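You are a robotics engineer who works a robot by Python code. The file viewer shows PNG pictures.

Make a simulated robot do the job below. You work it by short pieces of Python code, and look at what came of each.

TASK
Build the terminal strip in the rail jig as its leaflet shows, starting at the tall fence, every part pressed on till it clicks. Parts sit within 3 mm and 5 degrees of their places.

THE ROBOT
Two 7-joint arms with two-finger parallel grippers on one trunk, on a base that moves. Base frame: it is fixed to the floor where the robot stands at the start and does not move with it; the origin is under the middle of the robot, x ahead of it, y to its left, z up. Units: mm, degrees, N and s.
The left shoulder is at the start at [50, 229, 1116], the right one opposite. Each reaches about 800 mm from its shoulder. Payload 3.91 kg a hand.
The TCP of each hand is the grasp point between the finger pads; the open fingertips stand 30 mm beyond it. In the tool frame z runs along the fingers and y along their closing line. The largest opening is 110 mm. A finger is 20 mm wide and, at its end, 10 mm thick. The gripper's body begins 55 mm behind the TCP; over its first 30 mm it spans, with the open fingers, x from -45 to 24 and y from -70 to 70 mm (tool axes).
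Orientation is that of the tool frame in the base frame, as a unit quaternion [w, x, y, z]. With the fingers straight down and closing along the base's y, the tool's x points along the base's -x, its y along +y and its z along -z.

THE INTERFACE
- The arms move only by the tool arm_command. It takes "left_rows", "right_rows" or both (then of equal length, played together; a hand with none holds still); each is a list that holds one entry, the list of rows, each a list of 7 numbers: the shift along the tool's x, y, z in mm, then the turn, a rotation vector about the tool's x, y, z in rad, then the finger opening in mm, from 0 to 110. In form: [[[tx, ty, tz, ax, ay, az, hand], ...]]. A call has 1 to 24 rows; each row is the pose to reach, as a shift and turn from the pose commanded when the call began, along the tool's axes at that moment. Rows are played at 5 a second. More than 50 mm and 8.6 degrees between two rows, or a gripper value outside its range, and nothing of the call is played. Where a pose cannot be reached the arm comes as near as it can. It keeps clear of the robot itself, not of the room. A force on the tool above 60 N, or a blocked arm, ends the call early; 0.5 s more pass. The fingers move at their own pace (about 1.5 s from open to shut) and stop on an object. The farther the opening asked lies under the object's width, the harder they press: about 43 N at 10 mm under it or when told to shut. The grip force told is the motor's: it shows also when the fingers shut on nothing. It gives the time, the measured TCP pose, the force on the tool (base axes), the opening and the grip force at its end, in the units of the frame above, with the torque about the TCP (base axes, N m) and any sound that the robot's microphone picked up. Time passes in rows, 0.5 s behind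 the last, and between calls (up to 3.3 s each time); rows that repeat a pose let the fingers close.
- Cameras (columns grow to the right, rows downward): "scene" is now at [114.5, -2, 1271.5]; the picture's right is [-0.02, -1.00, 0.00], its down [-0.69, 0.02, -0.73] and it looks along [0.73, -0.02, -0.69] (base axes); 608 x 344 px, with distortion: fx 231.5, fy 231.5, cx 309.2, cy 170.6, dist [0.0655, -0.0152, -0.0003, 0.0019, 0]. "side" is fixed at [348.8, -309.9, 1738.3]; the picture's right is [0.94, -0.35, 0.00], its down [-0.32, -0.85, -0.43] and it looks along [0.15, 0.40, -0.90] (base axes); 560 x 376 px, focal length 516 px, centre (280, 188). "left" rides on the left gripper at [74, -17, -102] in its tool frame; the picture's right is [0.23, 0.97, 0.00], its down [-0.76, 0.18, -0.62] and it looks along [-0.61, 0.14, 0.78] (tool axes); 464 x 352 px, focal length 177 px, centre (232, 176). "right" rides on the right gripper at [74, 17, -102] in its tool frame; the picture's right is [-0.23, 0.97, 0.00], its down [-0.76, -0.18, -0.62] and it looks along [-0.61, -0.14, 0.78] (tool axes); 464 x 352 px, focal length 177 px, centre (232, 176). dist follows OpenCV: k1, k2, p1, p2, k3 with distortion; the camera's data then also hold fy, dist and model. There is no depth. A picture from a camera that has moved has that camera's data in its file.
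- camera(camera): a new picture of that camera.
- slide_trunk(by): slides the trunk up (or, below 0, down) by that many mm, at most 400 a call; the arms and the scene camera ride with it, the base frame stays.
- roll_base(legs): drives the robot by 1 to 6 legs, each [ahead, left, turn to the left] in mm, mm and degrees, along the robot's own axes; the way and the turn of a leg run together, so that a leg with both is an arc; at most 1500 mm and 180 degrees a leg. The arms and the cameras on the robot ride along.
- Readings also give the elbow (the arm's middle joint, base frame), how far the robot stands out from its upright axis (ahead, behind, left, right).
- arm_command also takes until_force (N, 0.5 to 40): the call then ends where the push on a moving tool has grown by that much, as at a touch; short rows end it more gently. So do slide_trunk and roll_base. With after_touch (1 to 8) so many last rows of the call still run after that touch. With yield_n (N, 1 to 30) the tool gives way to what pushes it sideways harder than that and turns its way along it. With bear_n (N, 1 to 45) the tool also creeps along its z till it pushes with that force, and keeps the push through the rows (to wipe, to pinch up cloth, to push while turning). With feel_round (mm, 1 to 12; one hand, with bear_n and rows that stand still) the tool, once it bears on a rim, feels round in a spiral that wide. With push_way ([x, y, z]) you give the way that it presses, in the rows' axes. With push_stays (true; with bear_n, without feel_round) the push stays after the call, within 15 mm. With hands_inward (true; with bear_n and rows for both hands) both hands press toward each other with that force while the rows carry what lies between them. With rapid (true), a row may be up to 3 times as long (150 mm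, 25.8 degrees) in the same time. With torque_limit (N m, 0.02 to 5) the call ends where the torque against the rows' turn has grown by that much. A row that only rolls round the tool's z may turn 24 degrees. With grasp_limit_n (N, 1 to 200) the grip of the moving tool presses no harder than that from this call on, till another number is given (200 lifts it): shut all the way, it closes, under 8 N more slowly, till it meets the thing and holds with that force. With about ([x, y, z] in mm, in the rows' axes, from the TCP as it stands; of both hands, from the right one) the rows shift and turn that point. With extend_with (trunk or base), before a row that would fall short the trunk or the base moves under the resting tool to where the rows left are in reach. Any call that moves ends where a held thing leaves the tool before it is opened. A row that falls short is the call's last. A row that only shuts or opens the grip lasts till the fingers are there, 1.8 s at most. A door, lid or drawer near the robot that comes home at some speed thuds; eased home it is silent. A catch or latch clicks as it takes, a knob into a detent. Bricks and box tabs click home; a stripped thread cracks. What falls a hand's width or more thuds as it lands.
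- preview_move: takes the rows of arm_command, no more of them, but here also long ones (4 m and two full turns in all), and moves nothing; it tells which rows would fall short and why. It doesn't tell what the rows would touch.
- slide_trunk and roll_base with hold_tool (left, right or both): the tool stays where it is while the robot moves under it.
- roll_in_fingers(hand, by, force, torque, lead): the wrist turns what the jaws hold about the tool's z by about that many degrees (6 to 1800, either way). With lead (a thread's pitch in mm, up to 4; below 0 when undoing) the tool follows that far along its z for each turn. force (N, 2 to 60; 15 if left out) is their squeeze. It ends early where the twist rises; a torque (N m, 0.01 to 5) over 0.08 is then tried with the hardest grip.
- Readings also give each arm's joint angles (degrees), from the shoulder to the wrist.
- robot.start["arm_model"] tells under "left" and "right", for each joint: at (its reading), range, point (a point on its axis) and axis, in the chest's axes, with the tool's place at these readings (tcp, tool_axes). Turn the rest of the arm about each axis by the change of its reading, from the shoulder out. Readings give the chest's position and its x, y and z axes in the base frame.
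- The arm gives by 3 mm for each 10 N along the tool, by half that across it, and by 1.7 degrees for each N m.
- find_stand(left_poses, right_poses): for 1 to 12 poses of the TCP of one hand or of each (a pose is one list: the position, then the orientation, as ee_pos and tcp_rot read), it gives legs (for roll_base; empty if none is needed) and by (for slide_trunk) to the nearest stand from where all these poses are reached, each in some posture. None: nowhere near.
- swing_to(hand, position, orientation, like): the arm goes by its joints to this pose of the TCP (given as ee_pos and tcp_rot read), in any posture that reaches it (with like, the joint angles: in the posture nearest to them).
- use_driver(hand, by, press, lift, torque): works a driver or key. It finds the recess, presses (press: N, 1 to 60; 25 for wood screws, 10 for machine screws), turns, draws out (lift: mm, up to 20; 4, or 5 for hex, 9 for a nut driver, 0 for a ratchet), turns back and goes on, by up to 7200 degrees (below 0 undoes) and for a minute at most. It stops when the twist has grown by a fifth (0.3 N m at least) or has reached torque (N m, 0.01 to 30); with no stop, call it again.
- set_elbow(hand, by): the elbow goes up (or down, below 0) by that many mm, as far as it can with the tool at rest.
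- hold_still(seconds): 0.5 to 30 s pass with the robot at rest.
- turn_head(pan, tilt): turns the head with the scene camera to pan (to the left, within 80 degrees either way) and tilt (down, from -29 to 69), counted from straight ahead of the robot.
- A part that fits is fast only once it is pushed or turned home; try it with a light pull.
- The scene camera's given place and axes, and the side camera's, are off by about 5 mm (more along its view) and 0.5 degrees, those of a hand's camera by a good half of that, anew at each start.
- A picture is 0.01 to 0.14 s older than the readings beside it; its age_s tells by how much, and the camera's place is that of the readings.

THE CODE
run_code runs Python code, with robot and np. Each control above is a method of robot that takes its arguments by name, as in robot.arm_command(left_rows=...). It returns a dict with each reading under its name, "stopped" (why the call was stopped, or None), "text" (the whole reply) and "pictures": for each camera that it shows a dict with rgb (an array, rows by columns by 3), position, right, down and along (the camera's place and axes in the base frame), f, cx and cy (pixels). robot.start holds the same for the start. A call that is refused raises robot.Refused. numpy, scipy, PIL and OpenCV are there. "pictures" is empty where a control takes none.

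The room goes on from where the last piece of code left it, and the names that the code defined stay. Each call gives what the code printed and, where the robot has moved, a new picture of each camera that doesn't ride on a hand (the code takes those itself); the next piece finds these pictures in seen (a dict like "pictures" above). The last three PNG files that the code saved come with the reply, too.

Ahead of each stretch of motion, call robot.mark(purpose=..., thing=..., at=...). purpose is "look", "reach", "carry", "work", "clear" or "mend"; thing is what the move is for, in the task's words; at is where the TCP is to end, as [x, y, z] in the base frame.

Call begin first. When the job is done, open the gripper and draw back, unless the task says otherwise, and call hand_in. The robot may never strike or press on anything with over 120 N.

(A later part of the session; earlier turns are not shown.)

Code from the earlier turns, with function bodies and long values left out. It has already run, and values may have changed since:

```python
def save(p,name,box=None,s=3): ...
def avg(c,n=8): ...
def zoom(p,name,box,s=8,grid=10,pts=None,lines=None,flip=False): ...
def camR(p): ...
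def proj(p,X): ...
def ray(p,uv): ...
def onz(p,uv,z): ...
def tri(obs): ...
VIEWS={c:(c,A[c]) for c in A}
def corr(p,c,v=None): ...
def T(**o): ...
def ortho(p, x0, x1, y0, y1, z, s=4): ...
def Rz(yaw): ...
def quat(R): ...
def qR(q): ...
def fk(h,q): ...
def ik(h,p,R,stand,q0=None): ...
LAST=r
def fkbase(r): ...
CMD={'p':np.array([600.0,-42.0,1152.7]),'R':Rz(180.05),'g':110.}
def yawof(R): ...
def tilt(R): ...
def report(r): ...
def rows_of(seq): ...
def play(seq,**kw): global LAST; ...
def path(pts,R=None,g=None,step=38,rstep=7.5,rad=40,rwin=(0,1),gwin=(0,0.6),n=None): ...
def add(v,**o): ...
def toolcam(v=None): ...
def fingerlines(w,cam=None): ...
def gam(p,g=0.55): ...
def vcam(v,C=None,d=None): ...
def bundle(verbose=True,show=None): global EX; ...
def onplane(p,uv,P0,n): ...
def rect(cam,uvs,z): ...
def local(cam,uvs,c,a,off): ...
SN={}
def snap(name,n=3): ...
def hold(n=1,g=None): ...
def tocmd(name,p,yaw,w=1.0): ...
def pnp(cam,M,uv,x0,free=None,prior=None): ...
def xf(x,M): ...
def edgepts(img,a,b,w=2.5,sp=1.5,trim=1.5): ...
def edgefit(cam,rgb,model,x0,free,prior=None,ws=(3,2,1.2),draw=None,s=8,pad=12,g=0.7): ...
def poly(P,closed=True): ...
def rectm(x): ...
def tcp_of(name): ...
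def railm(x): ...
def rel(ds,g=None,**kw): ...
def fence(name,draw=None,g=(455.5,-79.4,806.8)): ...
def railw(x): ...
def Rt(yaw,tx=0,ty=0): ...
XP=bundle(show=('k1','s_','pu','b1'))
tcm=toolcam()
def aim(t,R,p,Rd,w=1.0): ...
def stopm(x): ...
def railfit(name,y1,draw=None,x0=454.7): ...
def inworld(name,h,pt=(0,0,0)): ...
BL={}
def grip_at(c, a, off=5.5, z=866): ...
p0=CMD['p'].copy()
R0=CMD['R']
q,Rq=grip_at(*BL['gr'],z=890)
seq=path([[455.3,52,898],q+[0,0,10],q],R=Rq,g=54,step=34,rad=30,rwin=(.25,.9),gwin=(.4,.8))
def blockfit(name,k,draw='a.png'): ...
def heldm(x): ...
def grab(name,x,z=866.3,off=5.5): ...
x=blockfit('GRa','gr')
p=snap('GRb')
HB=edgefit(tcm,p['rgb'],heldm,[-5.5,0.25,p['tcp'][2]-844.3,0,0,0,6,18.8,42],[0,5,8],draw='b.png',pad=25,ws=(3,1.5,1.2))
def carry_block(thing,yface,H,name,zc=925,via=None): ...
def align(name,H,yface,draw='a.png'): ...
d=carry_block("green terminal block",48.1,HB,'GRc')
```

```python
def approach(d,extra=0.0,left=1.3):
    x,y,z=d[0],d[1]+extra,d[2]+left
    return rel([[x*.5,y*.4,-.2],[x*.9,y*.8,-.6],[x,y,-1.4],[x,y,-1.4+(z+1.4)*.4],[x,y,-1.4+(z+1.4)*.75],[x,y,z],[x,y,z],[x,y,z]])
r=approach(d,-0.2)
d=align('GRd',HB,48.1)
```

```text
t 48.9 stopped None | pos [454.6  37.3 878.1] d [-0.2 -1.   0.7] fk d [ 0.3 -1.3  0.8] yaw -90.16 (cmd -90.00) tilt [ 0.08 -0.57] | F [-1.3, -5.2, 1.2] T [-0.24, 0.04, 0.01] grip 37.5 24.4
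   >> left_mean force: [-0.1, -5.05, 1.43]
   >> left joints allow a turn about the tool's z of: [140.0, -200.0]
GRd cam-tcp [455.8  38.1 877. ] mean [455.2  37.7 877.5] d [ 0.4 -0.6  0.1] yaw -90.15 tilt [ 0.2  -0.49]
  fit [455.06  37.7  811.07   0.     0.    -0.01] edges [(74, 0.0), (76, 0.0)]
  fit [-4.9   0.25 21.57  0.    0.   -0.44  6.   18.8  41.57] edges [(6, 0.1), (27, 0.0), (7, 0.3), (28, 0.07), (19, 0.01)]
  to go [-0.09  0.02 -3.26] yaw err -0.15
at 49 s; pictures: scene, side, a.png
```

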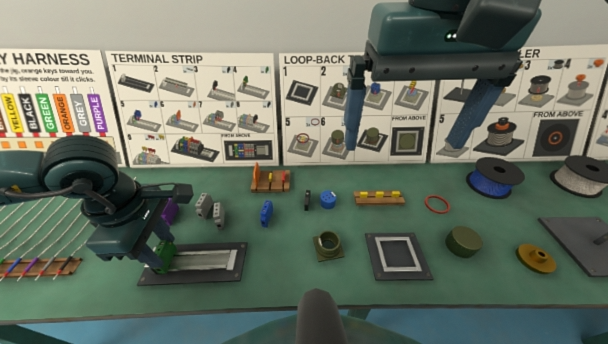

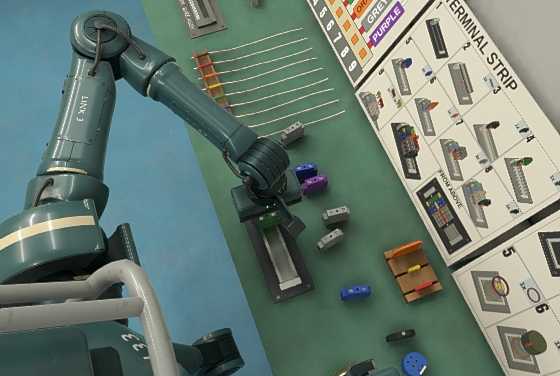

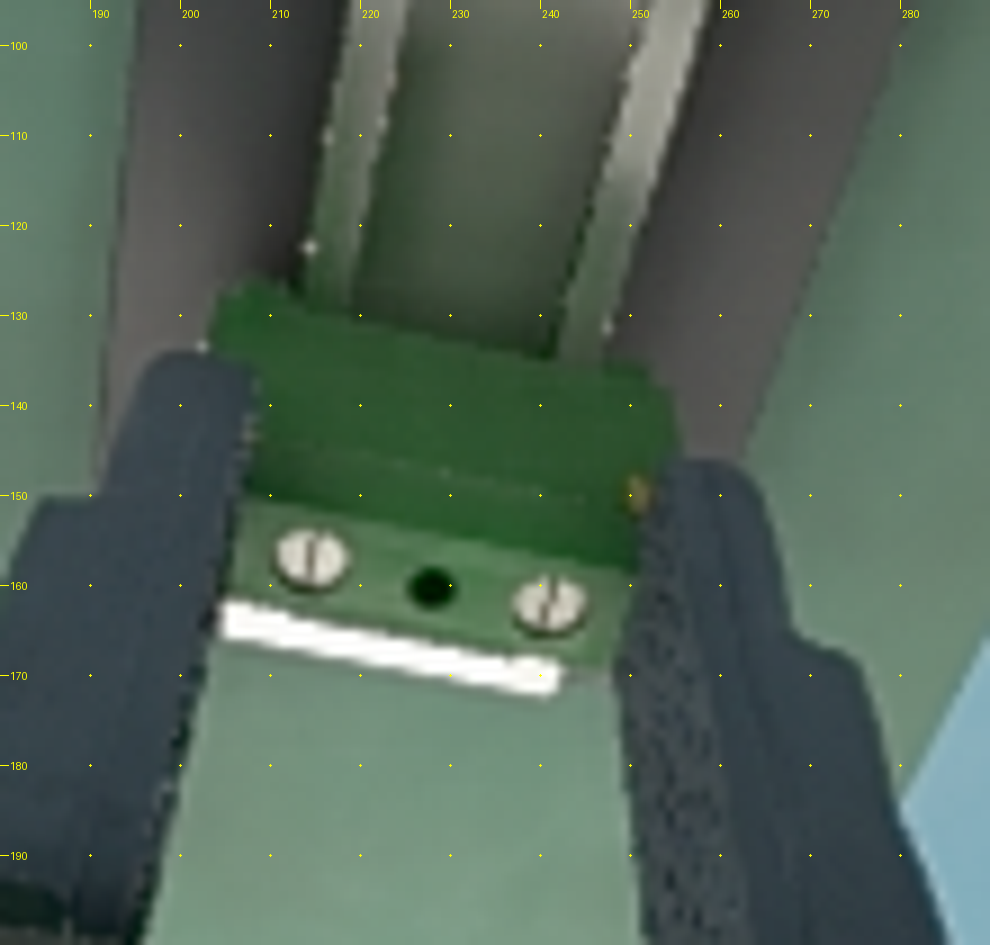

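```python
def press(thing,d,dy=0,over=8):
    z=d[2]; x=float(np.clip(d[0],-.5,.5))*.6
    robot.mark(purpose="work",thing=thing,at=[float(v) for v in CMD['p']+[0,0,z]])
    return rel([[x,dy,z*.5],[x,dy,z],[x-.1,dy,z-over*.25],[x-.2,dy,z-over*.5],[x-.3,dy,z-over*.8],[x-.4,dy,z-over],[x-.4,dy,z-over],[x-.4,dy,z-over]])
r=press("green terminal block",d,-.25)
d=align('GRe',HB,48.1)
```

```text
t 50.7 stopped None | pos [453.9  36.7 873.5] d [-0.4 -1.3  7.3] fk d [-0.5 -1.3  8.2] yaw -90.16 (cmd -90.00) tilt [ 0.24 -0.24] | F [-0.7, -3.3, 18.5] T [0.01, 0.05, 0.03] grip 37.5 25.5
   >> left_mean force: [-0.36, -1.8, 18.68]
   >> left joints allow a turn about the tool's z of: [140.0, -200.0]
   >> heard: snap
GRe cam-tcp [453.3  38.3 874.1] mean [453.6  37.5 873.8] d [-0.7 -0.5  7.6] yaw -90.12 tilt [ 0.23 -0.26]
  fit [453.7   37.51 810.94   0.     0.     0.06] edges [(74, -0.01), (78, -0.0)]
  fit [-4.9   0.25 21.57  0.    0.   -0.41  6.   18.8  41.76] edges [(6, 0.29), (13, 0.44), (7, 0.3), (27, 0.08), (18, 0.04)]
  to go [0.1  0.03 0.35] yaw err -0.18
at 51 s; pictures: scene, side, a.png
```

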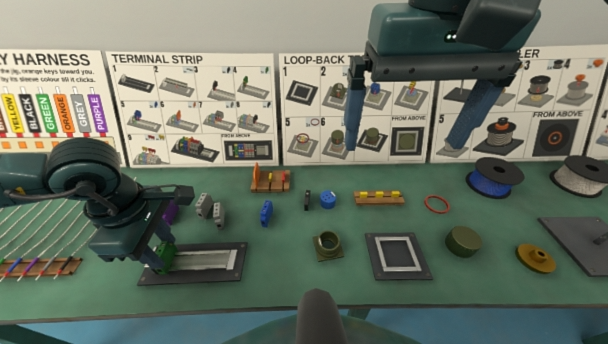

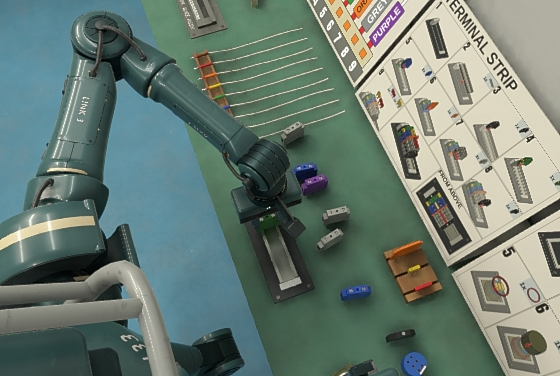

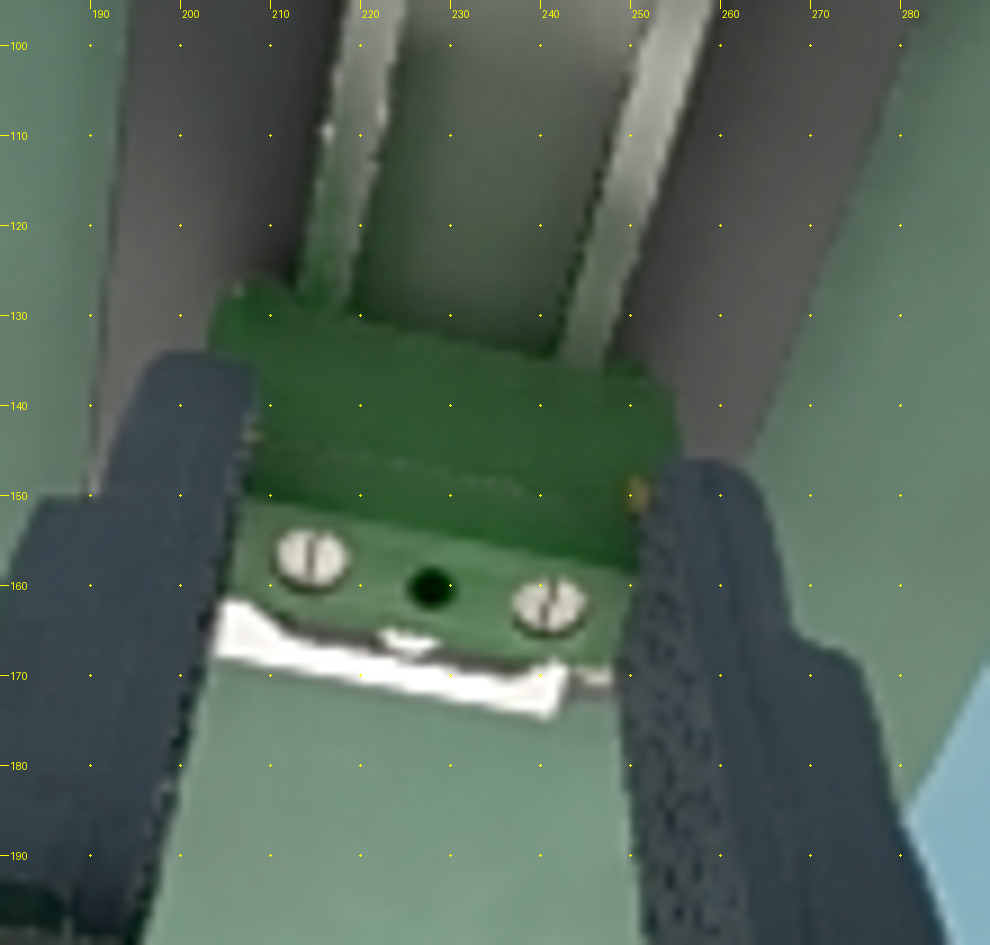

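```python
def release(thing,up=7,g=52):
    p0=CMD['p'].copy(); R0=CMD['R']
    robot.mark(purpose="clear",thing=thing,at=[float(v) for v in p0+[0,0,up]])
    return play([(p0+[.2,-.2,up*.55],R0,0),(p0+[.3,-.5,up],R0,0),(p0+[.3,-.5,up],R0,g)])
def reach_block(k,thing,name,zc=903):
    q,Rq=grip_at(*BL[k],off=5.7,z=888)
    robot.mark(purpose="reach",thing=thing,at=[float(q[0]),float(q[1]),866])
    seq=path([np.r_[CMD['p'][:2],zc],np.r_[q[:2],zc],q],R=Rq,g=CMD['g'],step=34,rad=25,rwin=(.25,.9))
    r=play(seq+[seq[-1]])
    p=snap(name); save(gam(p,.8),'b.png',s=2.5)
    return blockfit(name,k)
r=release("green terminal block")
x=reach_block('b1',"first blue terminal block",'B1a')
```

```text
t 51.5 stopped None | pos [453.9  37.3 872.6] d [-0.7 -0.2 -0.6] fk d [-0.6  0.7  0.5] yaw -90.16 (cmd -90.00) tilt [-0.   -0.16] | F [-0.4, -0.8, 0.9] T [0.06, 0.05, -0.02] grip 52.5 0.4
   >> left joints allow a turn about the tool's z of: [140.0, -200.0]
t 53.1 stopped None | pos [557.6 112.9 887. ] d [-2.4  0.  -1. ] fk d [-1.6  0.6 -0.7] yaw -97.70 (cmd -97.66) tilt [-0.11 -0.4 ] | F [-0.1, -0.6, 0.3] T [-0.01, -0.02, -0.03] grip 52.5 0.0
   >> left joints allow a turn about the tool's z of: [110.0, -230.0]
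B1a cam-tcp [557.6 115.4 886.4] mean [557.6 114.1 886.7] d [-2.5  1.3 -1.3] yaw -97.72 tilt [-0.13 -0.33]
  fit [559.33 119.31 844.3    0.     0.    -7.22  37.6   12.  ] edges [(20, 0.01), (6, -0.08), (26, -0.02), (6, -0.23)]
at 53 s; pictures: scene, side, b.png, a.png
```

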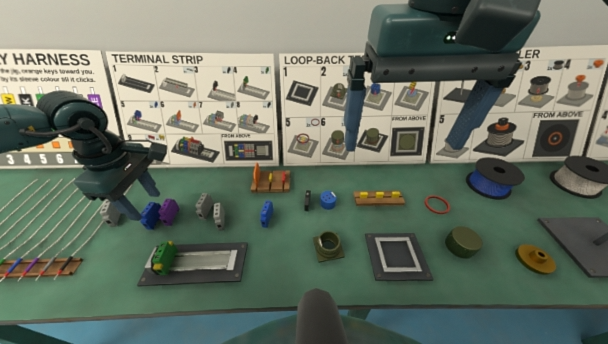

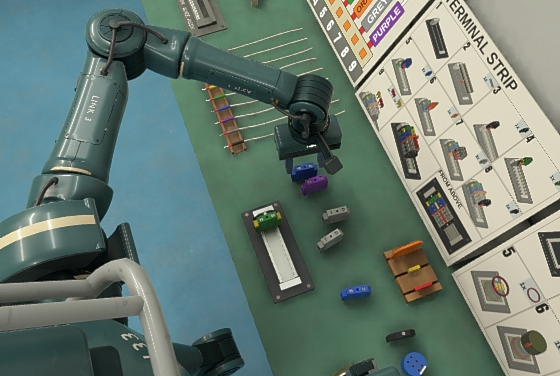

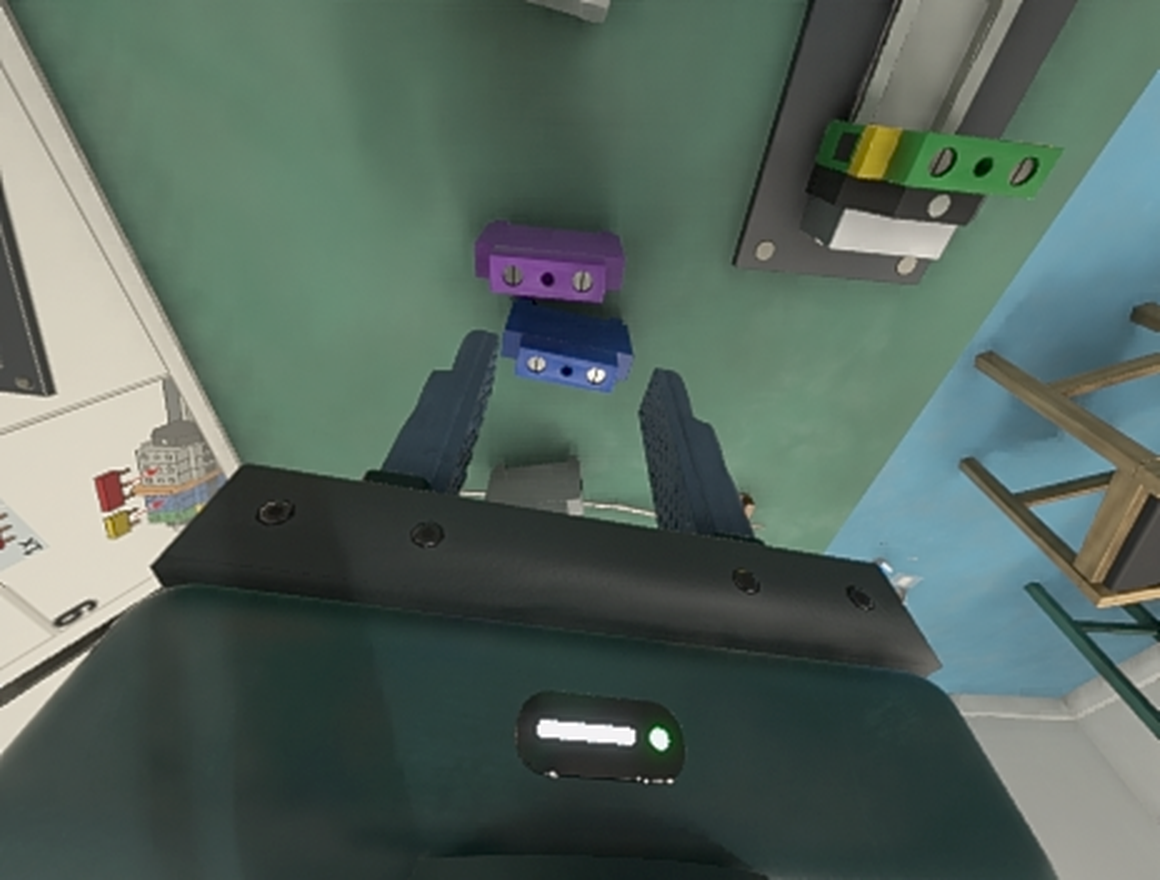

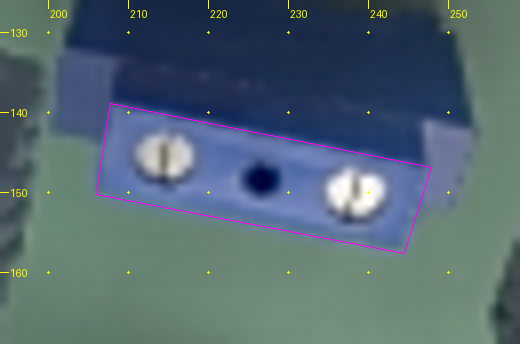

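```python
def held(name,x0=-5.7):
    p=snap(name)
    return edgefit(tcm,p['rgb'],heldm,[x0,0.25,p['tcp'][2]-844.3,0,0,0,6,18.8,41.6],[0,5,8],draw='b.png',pad=25,ws=(3,1.5,1.2))
r=grab('B1a',x,off=6.0)
HB=held('B1b')
```

```text
t 55.5 stopped None | pos [560.  111.4 866.8] d [-1.  -0.7 -0.8] fk d [-1.1  1.  -0.2] yaw -97.22 (cmd -97.16) tilt [0.01 0.16] | F [-0.1, 0.7, -0.7] T [0.0, -0.03, -0.02] grip 37.8 8.8
   >> left_mean force: [0.19, -0.21, 0.13]
   >> left joints allow a turn about the tool's z of: [110.0, -230.0]
B1b cam-tcp [559.6 113.8 866.7] mean [559.8 112.6 866.7] d [-1.3  0.5 -0.9] yaw -97.19 tilt [-0.05  0.22]
  fit [-6.16  0.25 22.44  0.    0.   -0.24  6.   18.8  47.15] edges [(6, 0.4), (23, 0.02), (7, 0.5), (29, 0.06), (15, -0.11)]
at 56 s; pictures: scene, side, b.png
```

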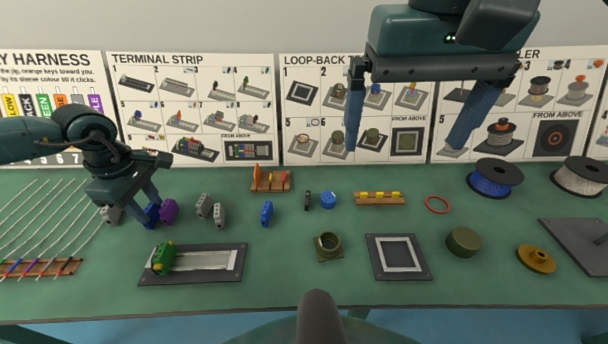

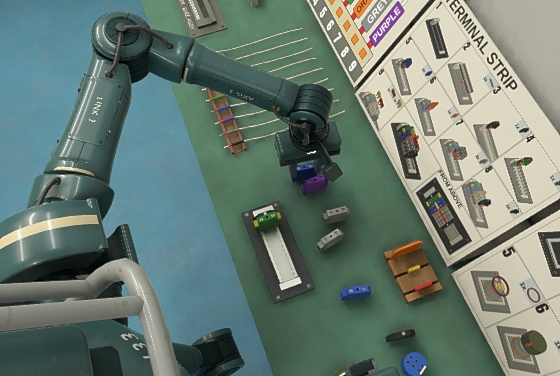

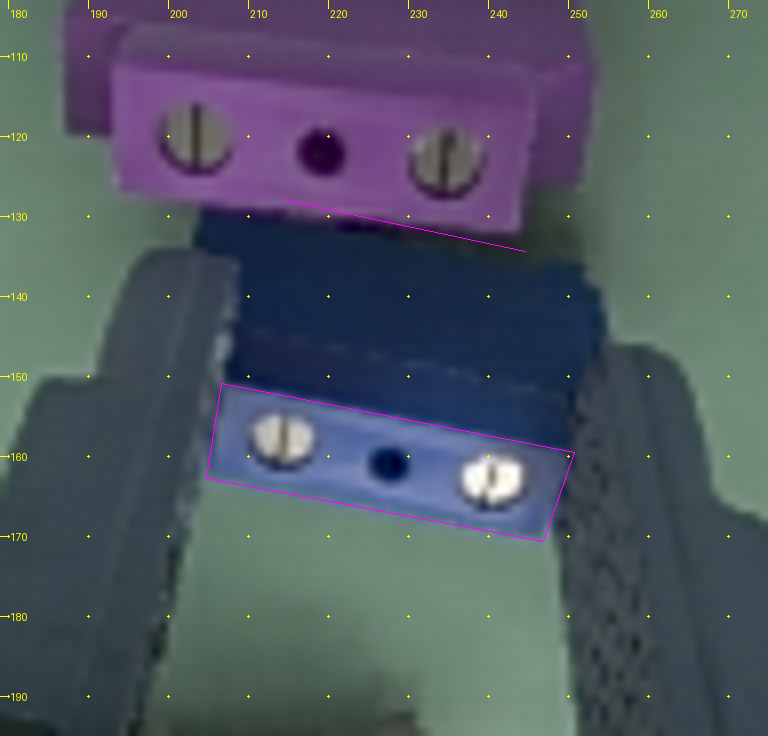

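```python
HB[8]=41.6
d=carry_block("first blue terminal block",36.1,HB,'B1c',zc=937)
```

```text
t 58.1 stopped None | pos [454.   21.  882.8] d [-1.3  0.3 -1.2] fk d [-0.5  0.9 -1.1] yaw -90.00 (cmd -90.00) tilt [-0.32  0.  ] | F [0.5, -0.2, -0.3] T [0.01, -0.03, -0.01] grip 37.8 24.6
   >> left joints allow a turn about the tool's z of: [140.0, -200.0]
B1c cam-tcp [454.4  22.4 881.2] mean [454.2  21.7 882. ] d [-1.1  0.9 -2. ] yaw -90.03 tilt [-0.29  0.01]
  fit [454.22  21.68 811.17   0.     0.     0.2 ] edges [(65, 0.0), (62, -0.0)]
  fit [-6.29  0.25 22.44  0.    0.    0.1   6.   18.8  42.32] edges [(6, 0.5), (25, 0.02), (7, 0.4), (23, 0.01), (19, 0.01)]
  to go [ 0.6   2.25 -6.8 ] yaw err -0.22
at 58 s; pictures: scene, side, a.png
```

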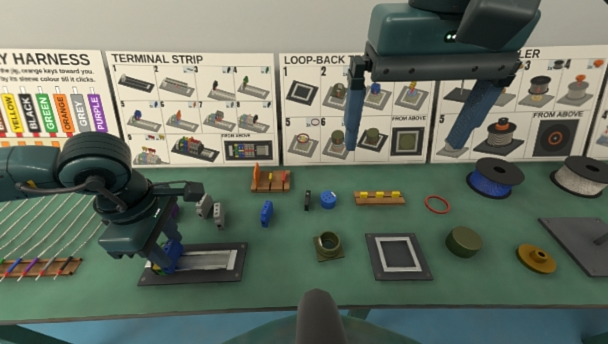

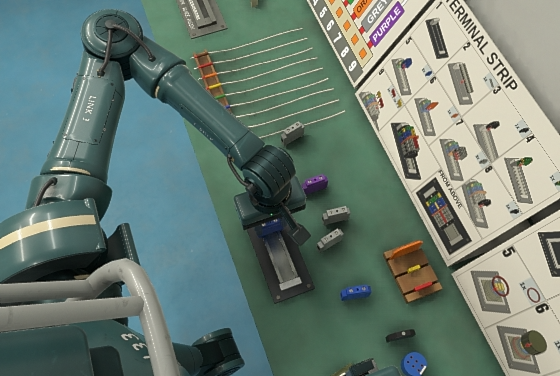

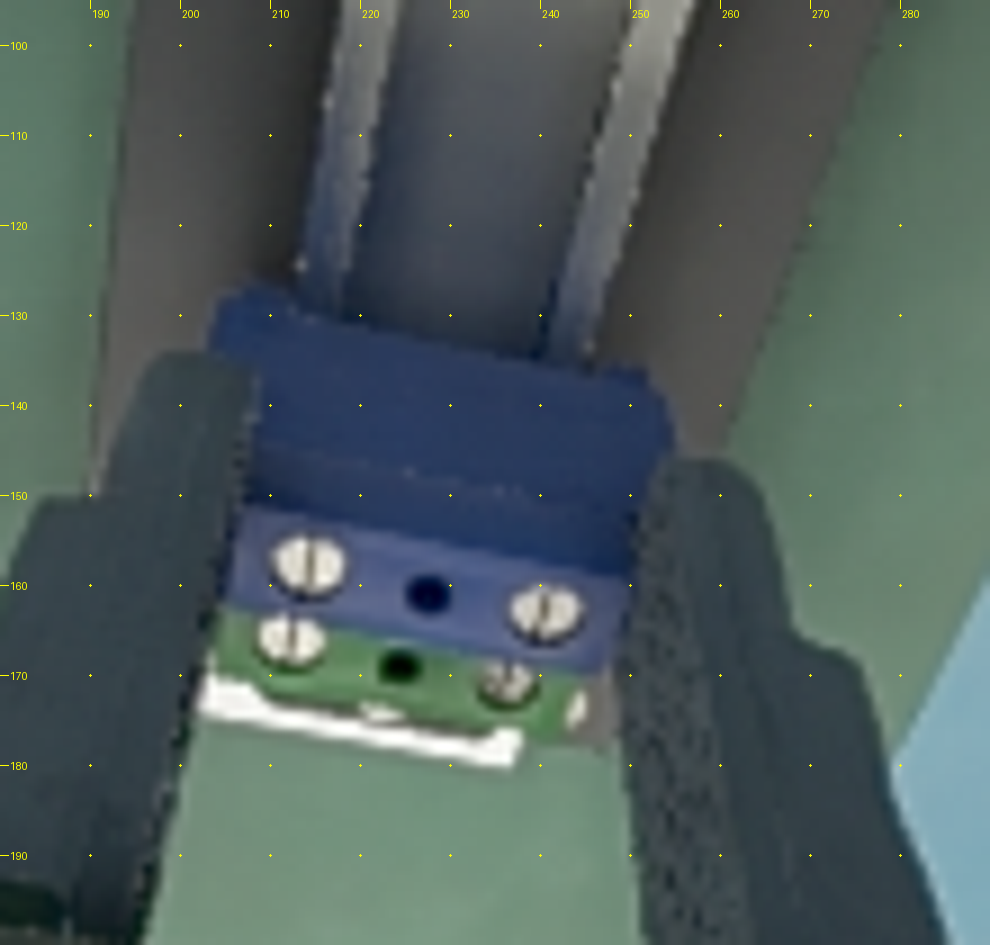

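```python
def hole(name,X,rad=3.6):
    cam=vcam(name); g=SN[name]['rgb'].astype(float).max(2); uv=proj(cam,X)[0]
    yy,xx=np.mgrid[:g.shape[0],:g.shape[1]]+.5
    for i in range(5):
        m=np.hypot(xx-uv[0],yy-uv[1])<rad; lo,hi=np.percentile(g[m],[5,85])
        w=np.clip((lo+.75*(hi-lo)-g)/(.6*(hi-lo)),0,1)*m; uv=np.array([(w*xx).sum(),(w*yy).sum()])/w.sum()
    return uv
def gap(name,H,d,yface):
    top=inworld(name,H); z=top[2]+d[2]
    a=onz(vcam(name),hole(name,[top[0]+d[0],yface+6,z],3.2),z); b=onz(vcam(name),hole(name,top),top[2])
    print('  neighbour hole',a.round(2),'own hole',b.round(2),'gap %.2f dx %.2f'%(a[1]-b[1]-12,a[0]-b[0])); return a[1]-b[1]-12
d[1]=gap('B1c',HB,d,36.1); assert 1<d[1]<4.5
r=approach(d,0.1)
d=align('B1d',HB,36.1); gap('B1d',HB,d,36.1)
```

```text
neighbour hole [453.95  41.55 852.77] own hole [453.87  27.68 859.56] gap 1.86 dx 0.08
t 59.8 stopped None | pos [454.7  20.9 877.9] d [-1.2 -1.8 -0.6] fk d [-0.3 -0.6  0.4] yaw -90.16 (cmd -90.00) tilt [-0.24  0.08] | F [-0.6, 0.5, 0.2] T [0.05, 0.06, 0.01] grip 37.8 24.4
   >> left_mean force: [-0.71, -0.13, 0.27]
   >> left joints allow a turn about the tool's z of: [140.0, -200.0]
B1d cam-tcp [455.2  22.7 877.9] mean [455.   21.8 877.9] d [-0.9 -0.9 -0.6] yaw -90.08 tilt [-0.3   0.13]
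  fit [453.71  21.8  810.79   0.     0.     0.24] edges [(66, -0.0), (64, -0.0)]
  fit [-6.32  0.25 22.44  0.    0.    0.31  6.   18.8  42.31] edges [(6, 0.4), (20, 0.16), (7, 0.39), (22, 0.01), (19, -0.02)]
  to go [-0.69  2.03 -3.1 ] yaw err -0.32
  neighbour hole [453.59  40.77 852.39] own hole [454.64  27.85 855.49] gap 0.91 dx -1.05
at 60 s; pictures: scene, side, a.png
```

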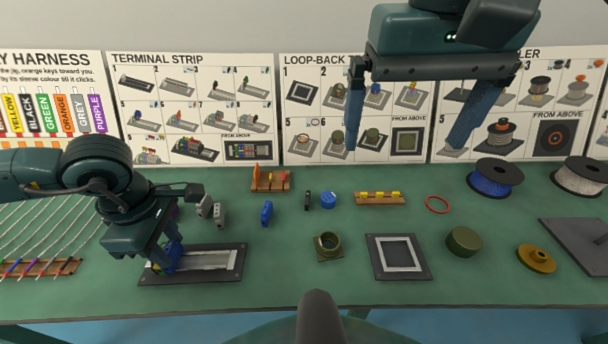

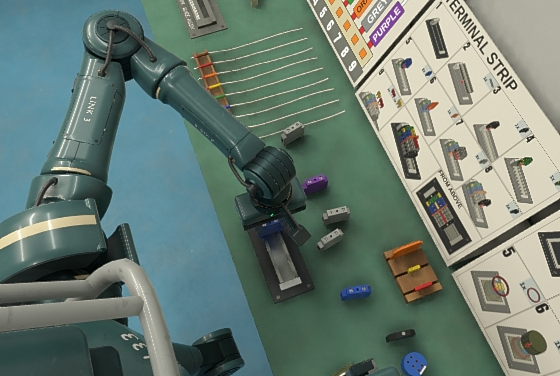

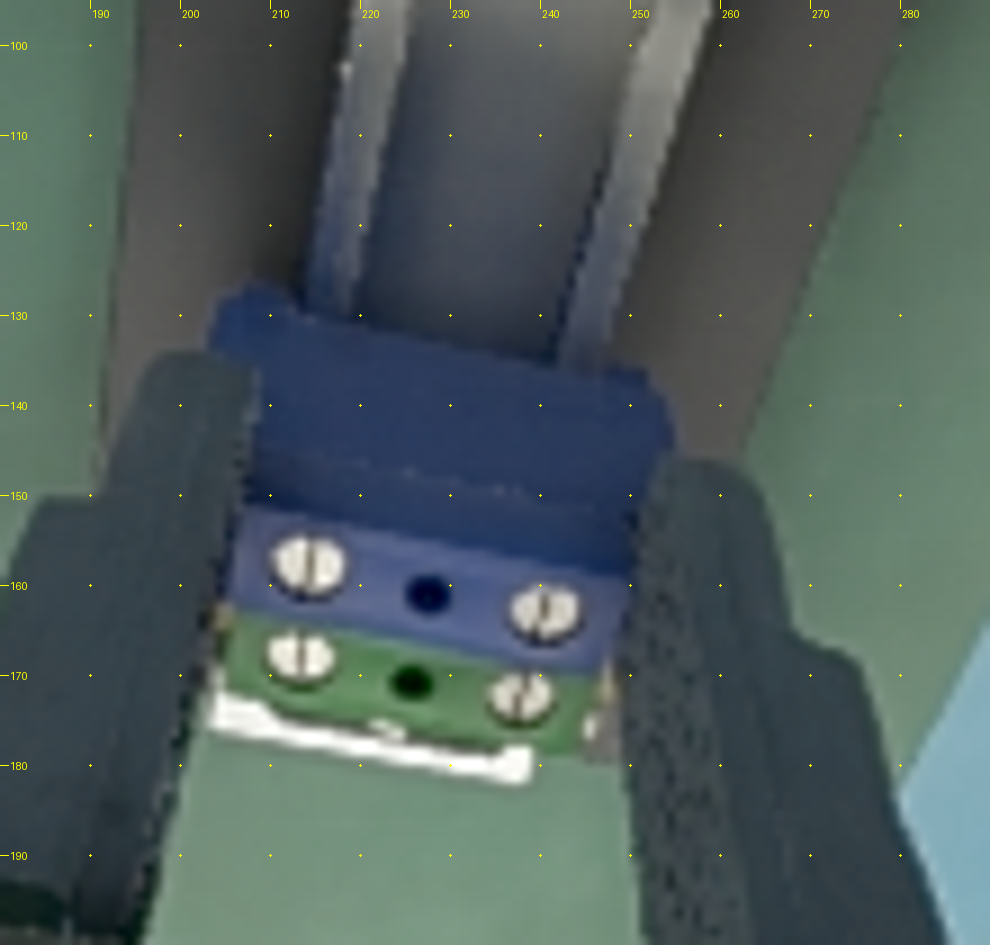

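```python
def snug(d,first=None,lim=2.6):
    tot=0
    while LAST['left_mean force'][1]>-1.0 and tot<lim:
        s=first if (first and tot==0) else 0.55; x=float(np.clip(d[0],-.6,.6))*.8 if tot==0 else 0
        rel([[x,s,-.5],[x,s,-.5],[x,s,-.5]]); tot+=s
    return tot
snug(d,1.15)
d=align('B1e',HB,36.1); gp=gap('B1e',HB,d,36.1)
fy=LAST['left_mean force'][1]
if fy<-1 and abs(gp)<0.9:
    r=press("first blue terminal block",d,np.clip((fy+3.5)/6,-.4,.4))
    d=align('B1f',HB,36.1); gap('B1f',HB,d*[1,1,0],36.1)
```

```text
t 60.5 stopped None | pos [455.8  22.3 877.4] d [ 0.4 -1.6 -0.6] fk d [ 0.2 -0.7 -0.1] yaw -90.16 (cmd -90.00) tilt [-0.16  0.  ] | F [-0.3, -0.8, 0.5] T [-0.01, 0.04, 0.0] grip 37.8 24.5
   >> left_mean force: [-0.17, -0.29, -0.41]
   >> left joints allow a turn about the tool's z of: [140.0, -200.0]
t 61.2 stopped None | pos [454.6  23.4 878.1] d [-0.8 -1.   0.6] fk d [ 0.3 -0.7  0.4] yaw -90.16 (cmd -90.00) tilt [-0.24 -0.08] | F [-0.4, -1.2, 0.0] T [-0.07, 0.0, 0.04] grip 37.8 24.4
   >> left_mean force: [-0.12, -1.58, 0.14]
   >> left joints allow a turn about the tool's z of: [140.0, -200.0]
B1e cam-tcp [456.6  23.9 877.4] mean [455.6  23.7 877.7] d [ 0.2 -0.7  0.2] yaw -90.06 tilt [-0.28 -0.09]
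  fit [454.87  23.66 811.95   0.     0.     0.  ] edges [(69, -0.0), (66, 0.0)]
  fit [-6.37  0.25 22.44  0.    0.   -0.02  6.   18.8  42.49] edges [(6, 0.45), (23, -0.19), (6, 0.3), (23, -0.03), (19, -0.0)]
  to go [-0.16  0.35 -1.73] yaw err -0.06
  neighbour hole [454.8   41.16 853.55] own hole [455.27  29.64 855.29] gap -0.49 dx -0.46
t 62.9 stopped None | pos [454.6  21.8 874.4] d [-0.3 -2.9  6.6] fk d [-0.7 -1.6  8.8] yaw -90.16 (cmd -90.00) tilt [ 0.08 -0.24] | F [-2.8, -4.8, 17.5] T [0.06, 0.14, 0.04] grip 37.8 24.5
   >> left_mean force: [-2.02, -3.82, 16.73]
   >> left joints allow a turn about the tool's z of: [140.0, -200.0]
   >> heard: snap
B1f cam-tcp [454.3  24.7 874.8] mean [454.4  23.2 874.6] d [-0.5 -1.5  6.8] yaw -90.09 tilt [ 0.06 -0.19]
  fit [454.43  23.23 811.15   0.     0.    -0.01] edges [(69, 0.0), (66, -0.0)]
  fit [-6.5   0.25 22.44  0.    0.   -0.01  6.   18.8  42.58] edges [(6, 0.35), (24, -0.27), (6, 0.35), (22, -0.23), (17, -0.01)]
  to go [0.15 0.86 0.61] yaw err -0.08
  neighbour hole [454.26  41.19 852.14] own hole [454.27  29.18 852.14] gap 0.01 dx -0.01
at 63 s; pictures: scene, side, a.png
```

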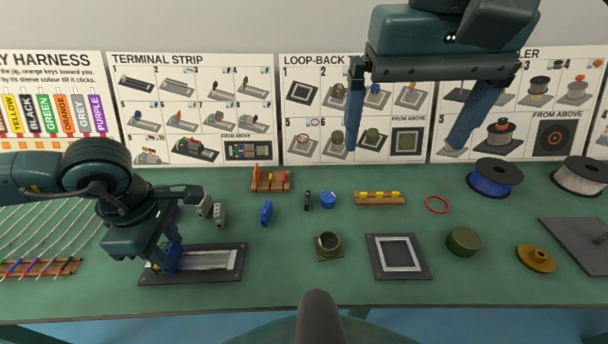

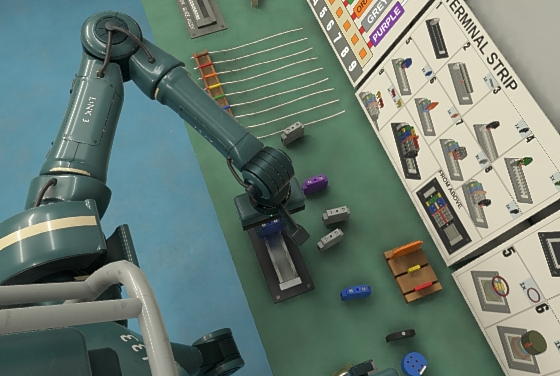

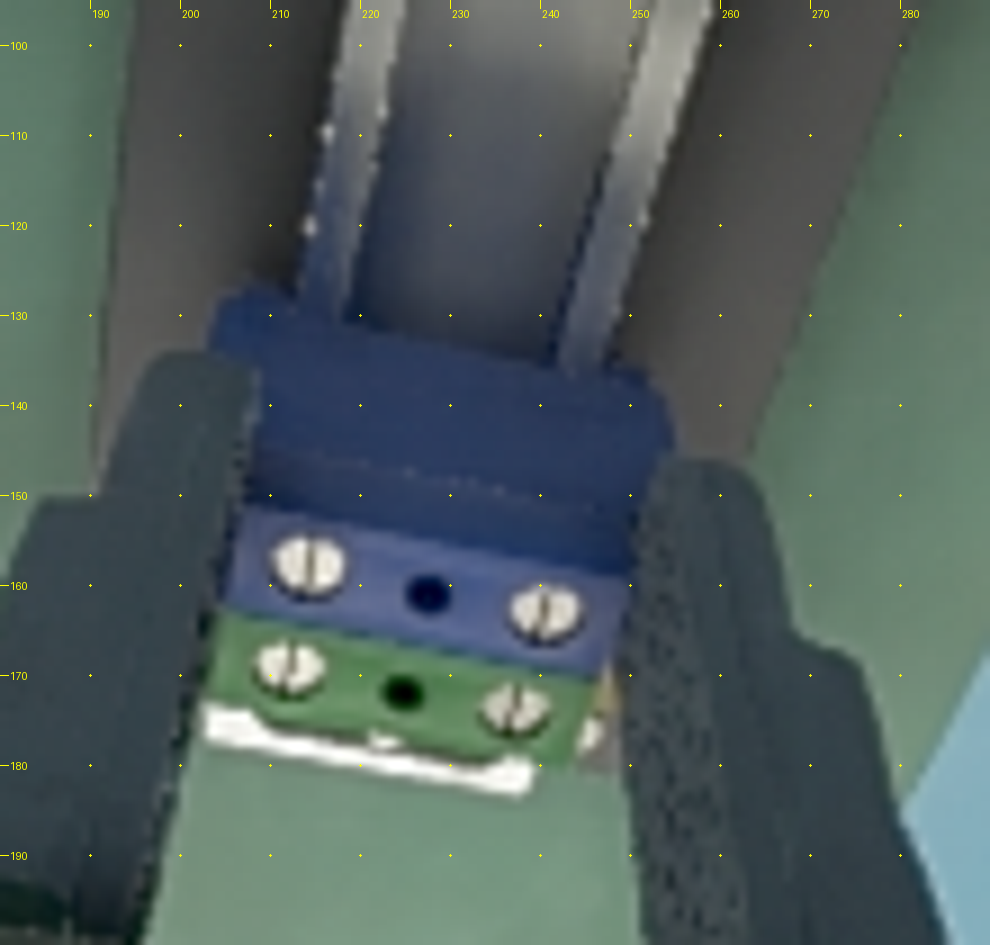

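```python
r=release("first blue terminal block",up=6.3)
x=reach_block('b2',"second blue terminal block",'B2a')
save(gam(SN['B2a'],.8),'c.png',s=3)
assert np.linalg.norm(x[:2]-BL['b2'][0])<2.5 and abs(x[5]-BL['b2'][1])<2
r=grab('B2a',x,off=6.2)
HB=held('B2b')
```

```text
t 63.8 stopped None | pos [454.6  25.1 873.3] d [-0.6  0.9 -0.8] fk d [ 0.1 -0.  -1.3] yaw -90.00 (cmd -90.00) tilt [-0.08 -0.24] | F [0.6, 0.3, 0.2] T [0.0, -0.01, -0.01] grip 52.4 0.0
   >> left joints allow a turn about the tool's z of: [140.0, -200.0]
t 66.1 stopped None | pos [ 556.1 -145.8  887. ] d [ 0.   0.1 -1. ] fk d [ 0.3  0.9 -1.1] yaw -101.93 (cmd -101.84) tilt [0. 0.] | F [0.4, -0.1, 0.3] T [-0.01, -0.01, 0.01] grip 52.4 0.0
   >> left joints allow a turn about the tool's z of: [140.0, -200.0]
B2a cam-tcp [ 555.6 -144.2  887.2] mean [ 555.9 -145.   887.1] d [-0.2  0.9 -0.9] yaw -101.88 tilt [0.06 0.05]
  fit [ 556.45 -140.25  844.3     0.      0.    -12.33   37.6    12.  ] edges [(25, -0.01), (6, -0.41), (26, 0.0), (6, -0.19)]
t 68.6 stopped None | pos [ 555.8 -145.9  867.4] d [0.5 1.3 0.2] fk d [ 0.7  0.7 -0.6] yaw -102.34 (cmd -102.29) tilt [0. 0.] | F [0.6, 0.0, -0.7] T [0.01, -0.02, -0.04] grip 37.8 9.0
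   >> left_mean force: [-0.07, -0.06, 0.01]
   >> left joints allow a turn about the tool's z of: [140.0, -200.0]
B2b cam-tcp [ 555.4 -145.7  866.5] mean [ 555.6 -145.8  867. ] d [ 0.3  1.4 -0.2] yaw -102.36 tilt [-0.01  0.01]
  fit [-6.43  0.25 22.67  0.    0.   -0.26  6.   18.8  41.83] edges [(6, -0.55), (27, 0.11), (6, 0.35), (28, 0.09), (19, 0.01)]
at 69 s; pictures: scene, side, a.png, c.png, b.png
```

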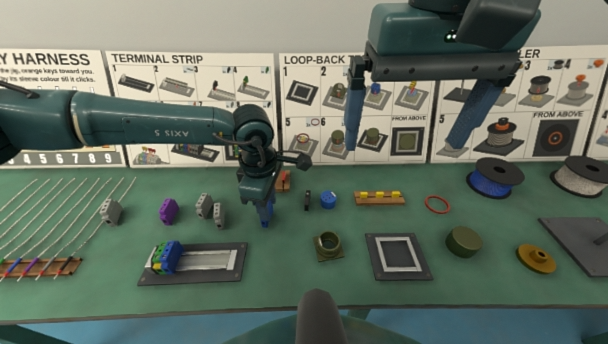

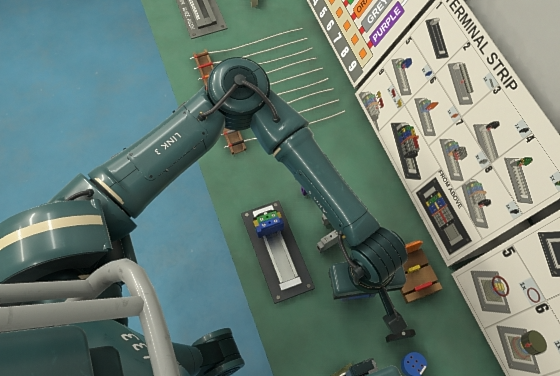

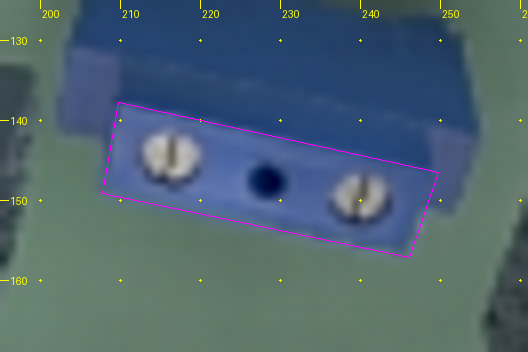

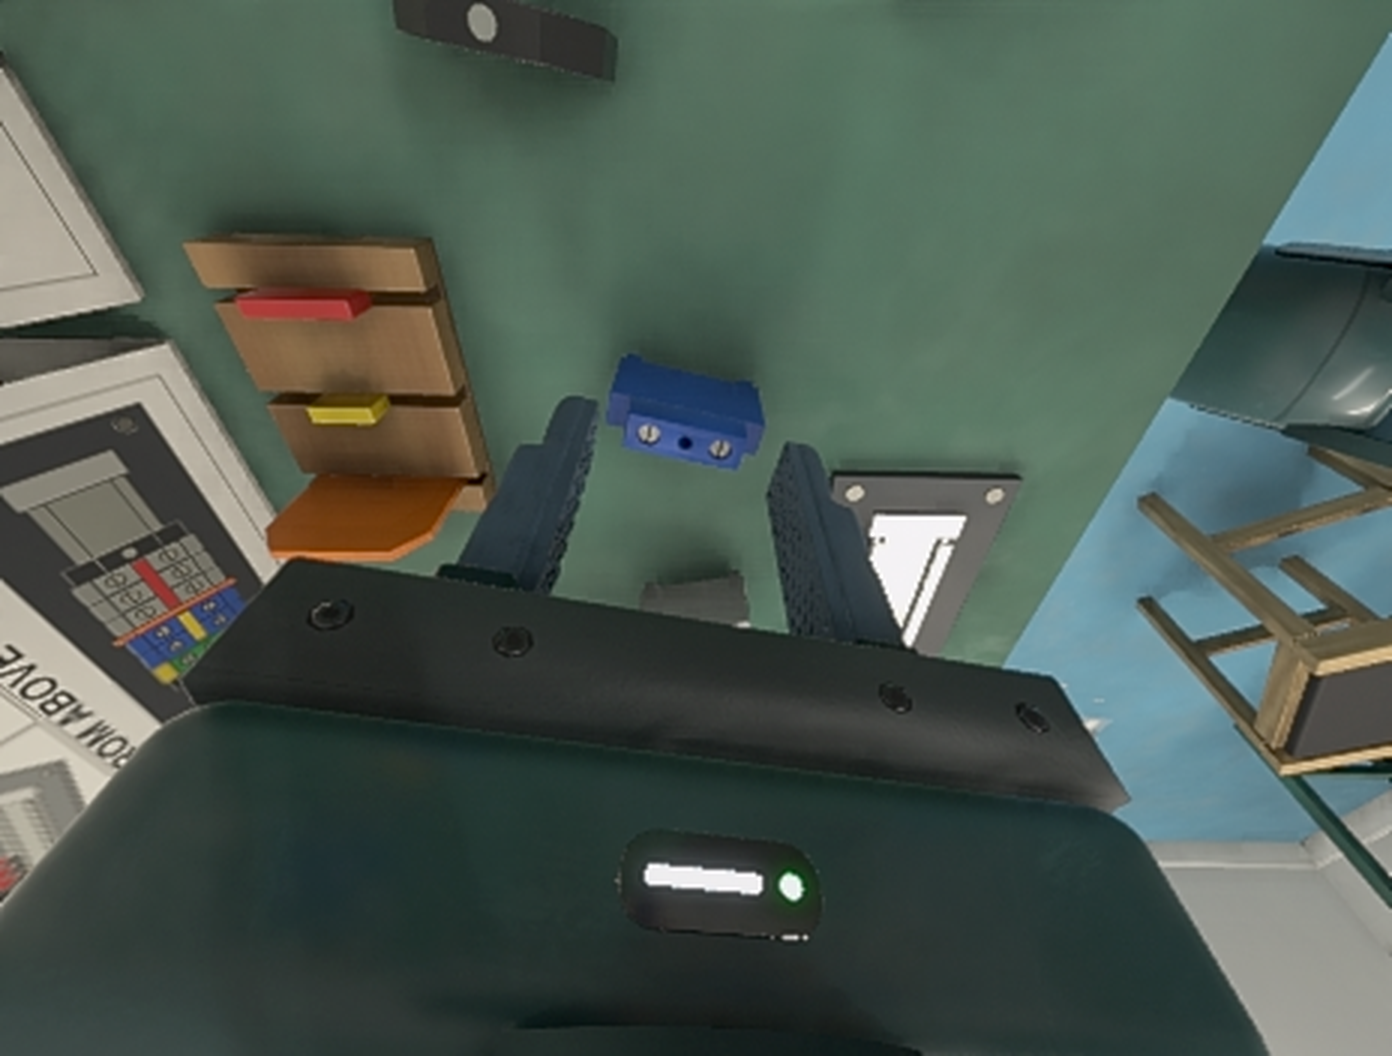

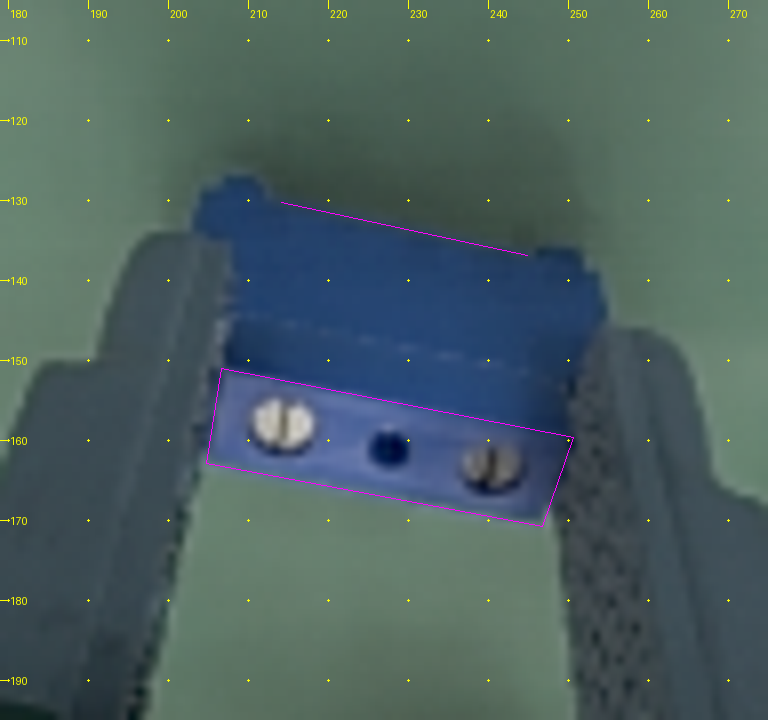

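```python
d=carry_block("second blue terminal block",24.0,HB,'B2c',zc=915)
gp=gap('B2c',HB,d,23.4); dy_cmd=24.8-6+HB[0]-CMD['p'][1]; print('by picture',gp,'by earlier touches',dy_cmd)
assert abs(gp-dy_cmd)<2 and abs(d[0])<2
d[1]=0.7*dy_cmd+0.3*(gp+.5)
r=approach(d,0)
d=align('B2d',HB,23.4); gp=gap('B2d',HB,d,23.4)
```

```text
t 71.5 stopped None | pos [454.   10.7 884.5] d [-1.3  2.3  0.2] fk d [-0.4  3.4  0.6] yaw -89.84 (cmd -90.00) tilt [ 0.   -0.32] | F [-0.5, -0.3, -0.3] T [-0.01, -0.04, -0.01] grip 37.5 24.3
   >> left joints allow a turn about the tool's z of: [140.0, -190.0]
B2c cam-tcp [453.5  11.5 885.9] mean [453.8  11.1 885.2] d [-1.5  2.7  0.9] yaw -89.80 tilt [-0.02 -0.26]
  fit [454.45  11.09 812.43   0.     0.     0.06] edges [(52, -0.0), (50, 0.01)]
  fit [-6.5   0.25 22.67  0.    0.   -0.12  6.   18.8  42.02] edges [(6, 0.45), (22, 0.26), (6, 0.26), (25, 0.1), (19, 0.01)]
  to go [ 0.99  0.7  -8.46] yaw err 0.14
  neighbour hole [454.22  30.53 854.03] own hole [453.44  17.37 862.49] gap 1.16 dx 0.78
by picture 1.1572315883983038 by earlier touches 4.0
Traceback (most recent call last):
  File "code54", line 4, in <module>
    assert abs(gp-dy_cmd)<2 and abs(d[0])<2
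           ^^^^^^^^^^^^^^^^^^^^^^^^^^^^^^^^
AssertionError
at 71 s; pictures: scene, side, a.png
```

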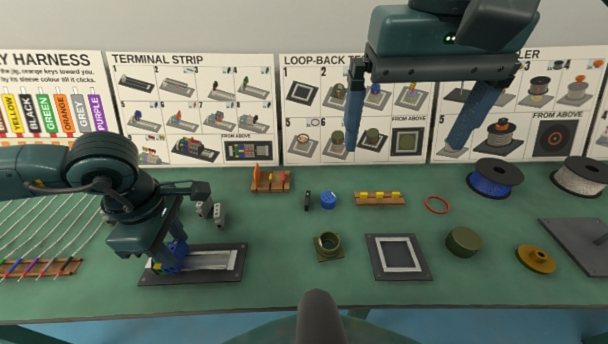

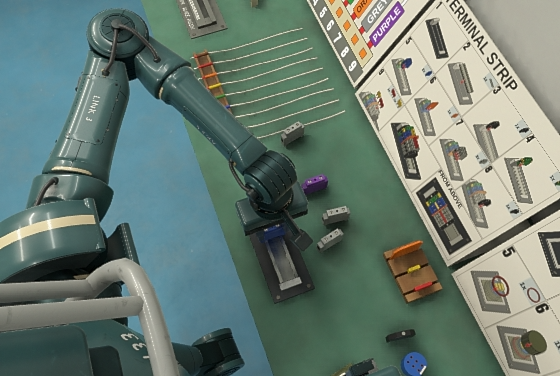

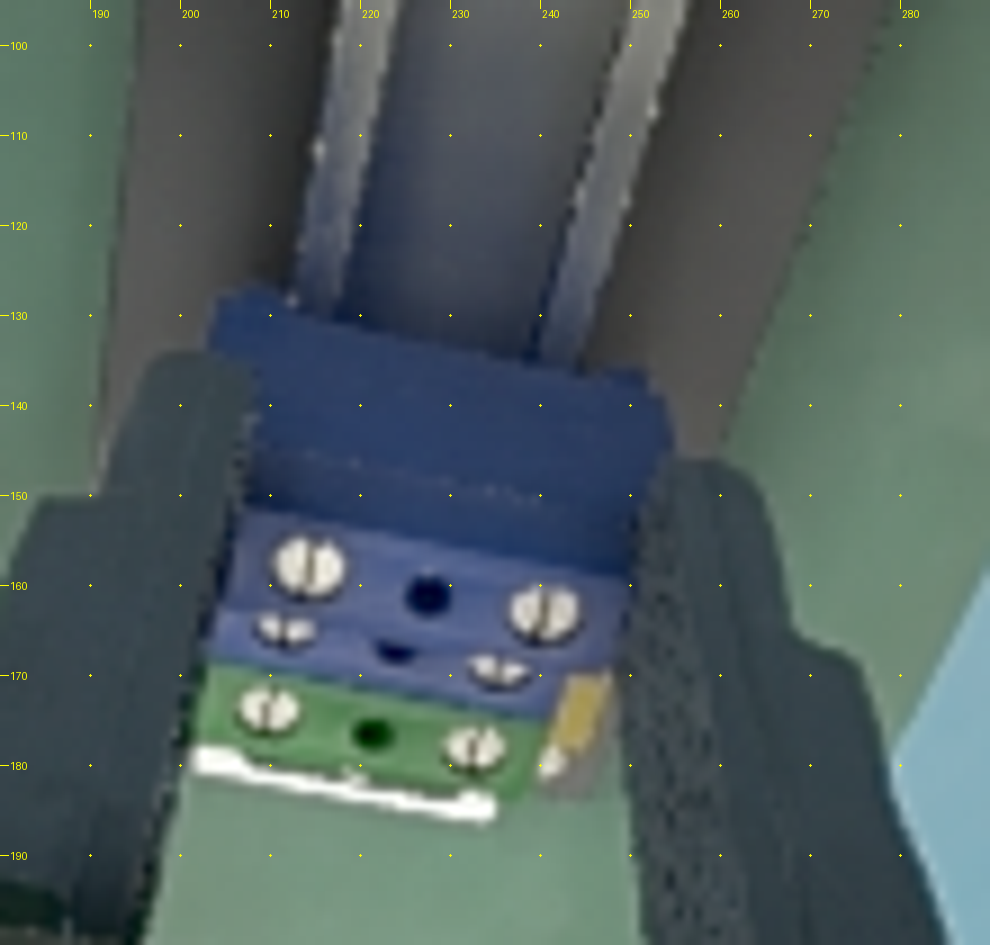

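```python
def gapn(name,H,d,dist):
    top=inworld(name,H); z=top[2]+d[2]
    a=onz(vcam(name),hole(name,[top[0]+d[0],41.7,z],3.2),z); b=onz(vcam(name),hole(name,top),top[2])
    print('  green hole',a.round(2),'own hole',b.round(2),'gap %.2f dx %.2f'%(a[1]-b[1]-dist,a[0]-b[0])); return a[1]-b[1]-dist
gp=gapn('B2c',HB,d,24); d[1]=max(gp,0)+0.6
r=approach(d*[.8,1,1],0)
d=align('B2d',HB,23.4); gp=gapn('B2d',HB,d,24)
```

```text
green hole [454.39  41.67 854.03] own hole [453.44  17.37 862.49] gap 0.30 dx 0.95
t 73.2 stopped None | pos [456.2  10.4 876.4] d [ 0.1  1.1 -0.7] fk d [-0.2  2.   0.1] yaw -90.00 (cmd -90.00) tilt [-0.16 -0.32] | F [0.5, 0.5, 0.3] T [0.04, 0.0, 0.01] grip 37.5 25.0
   >> left_mean force: [0.26, -0.19, -0.28]
   >> left joints allow a turn about the tool's z of: [140.0, -190.0]
B2d cam-tcp [454.8  10.1 877.5] mean [455.5  10.2 877. ] d [-0.6  1.  -0.1] yaw -89.98 tilt [-0.22 -0.22]
  fit [454.78  10.23 811.08   0.     0.     0.17] edges [(52, 0.01), (51, 0.01)]
  fit [-6.6   0.25 22.67  0.    0.   -0.11  6.   18.8  42.13] edges [(6, 0.35), (16, 0.13), (6, 0.35), (24, 0.03), (19, -0.0)]
  to go [-0.2   0.93 -1.6 ] yaw err -0.15
  green hole [454.8   40.61 852.68] own hole [455.1   16.53 854.27] gap 0.08 dx -0.29
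at 73 s; pictures: scene, side, a.png
```

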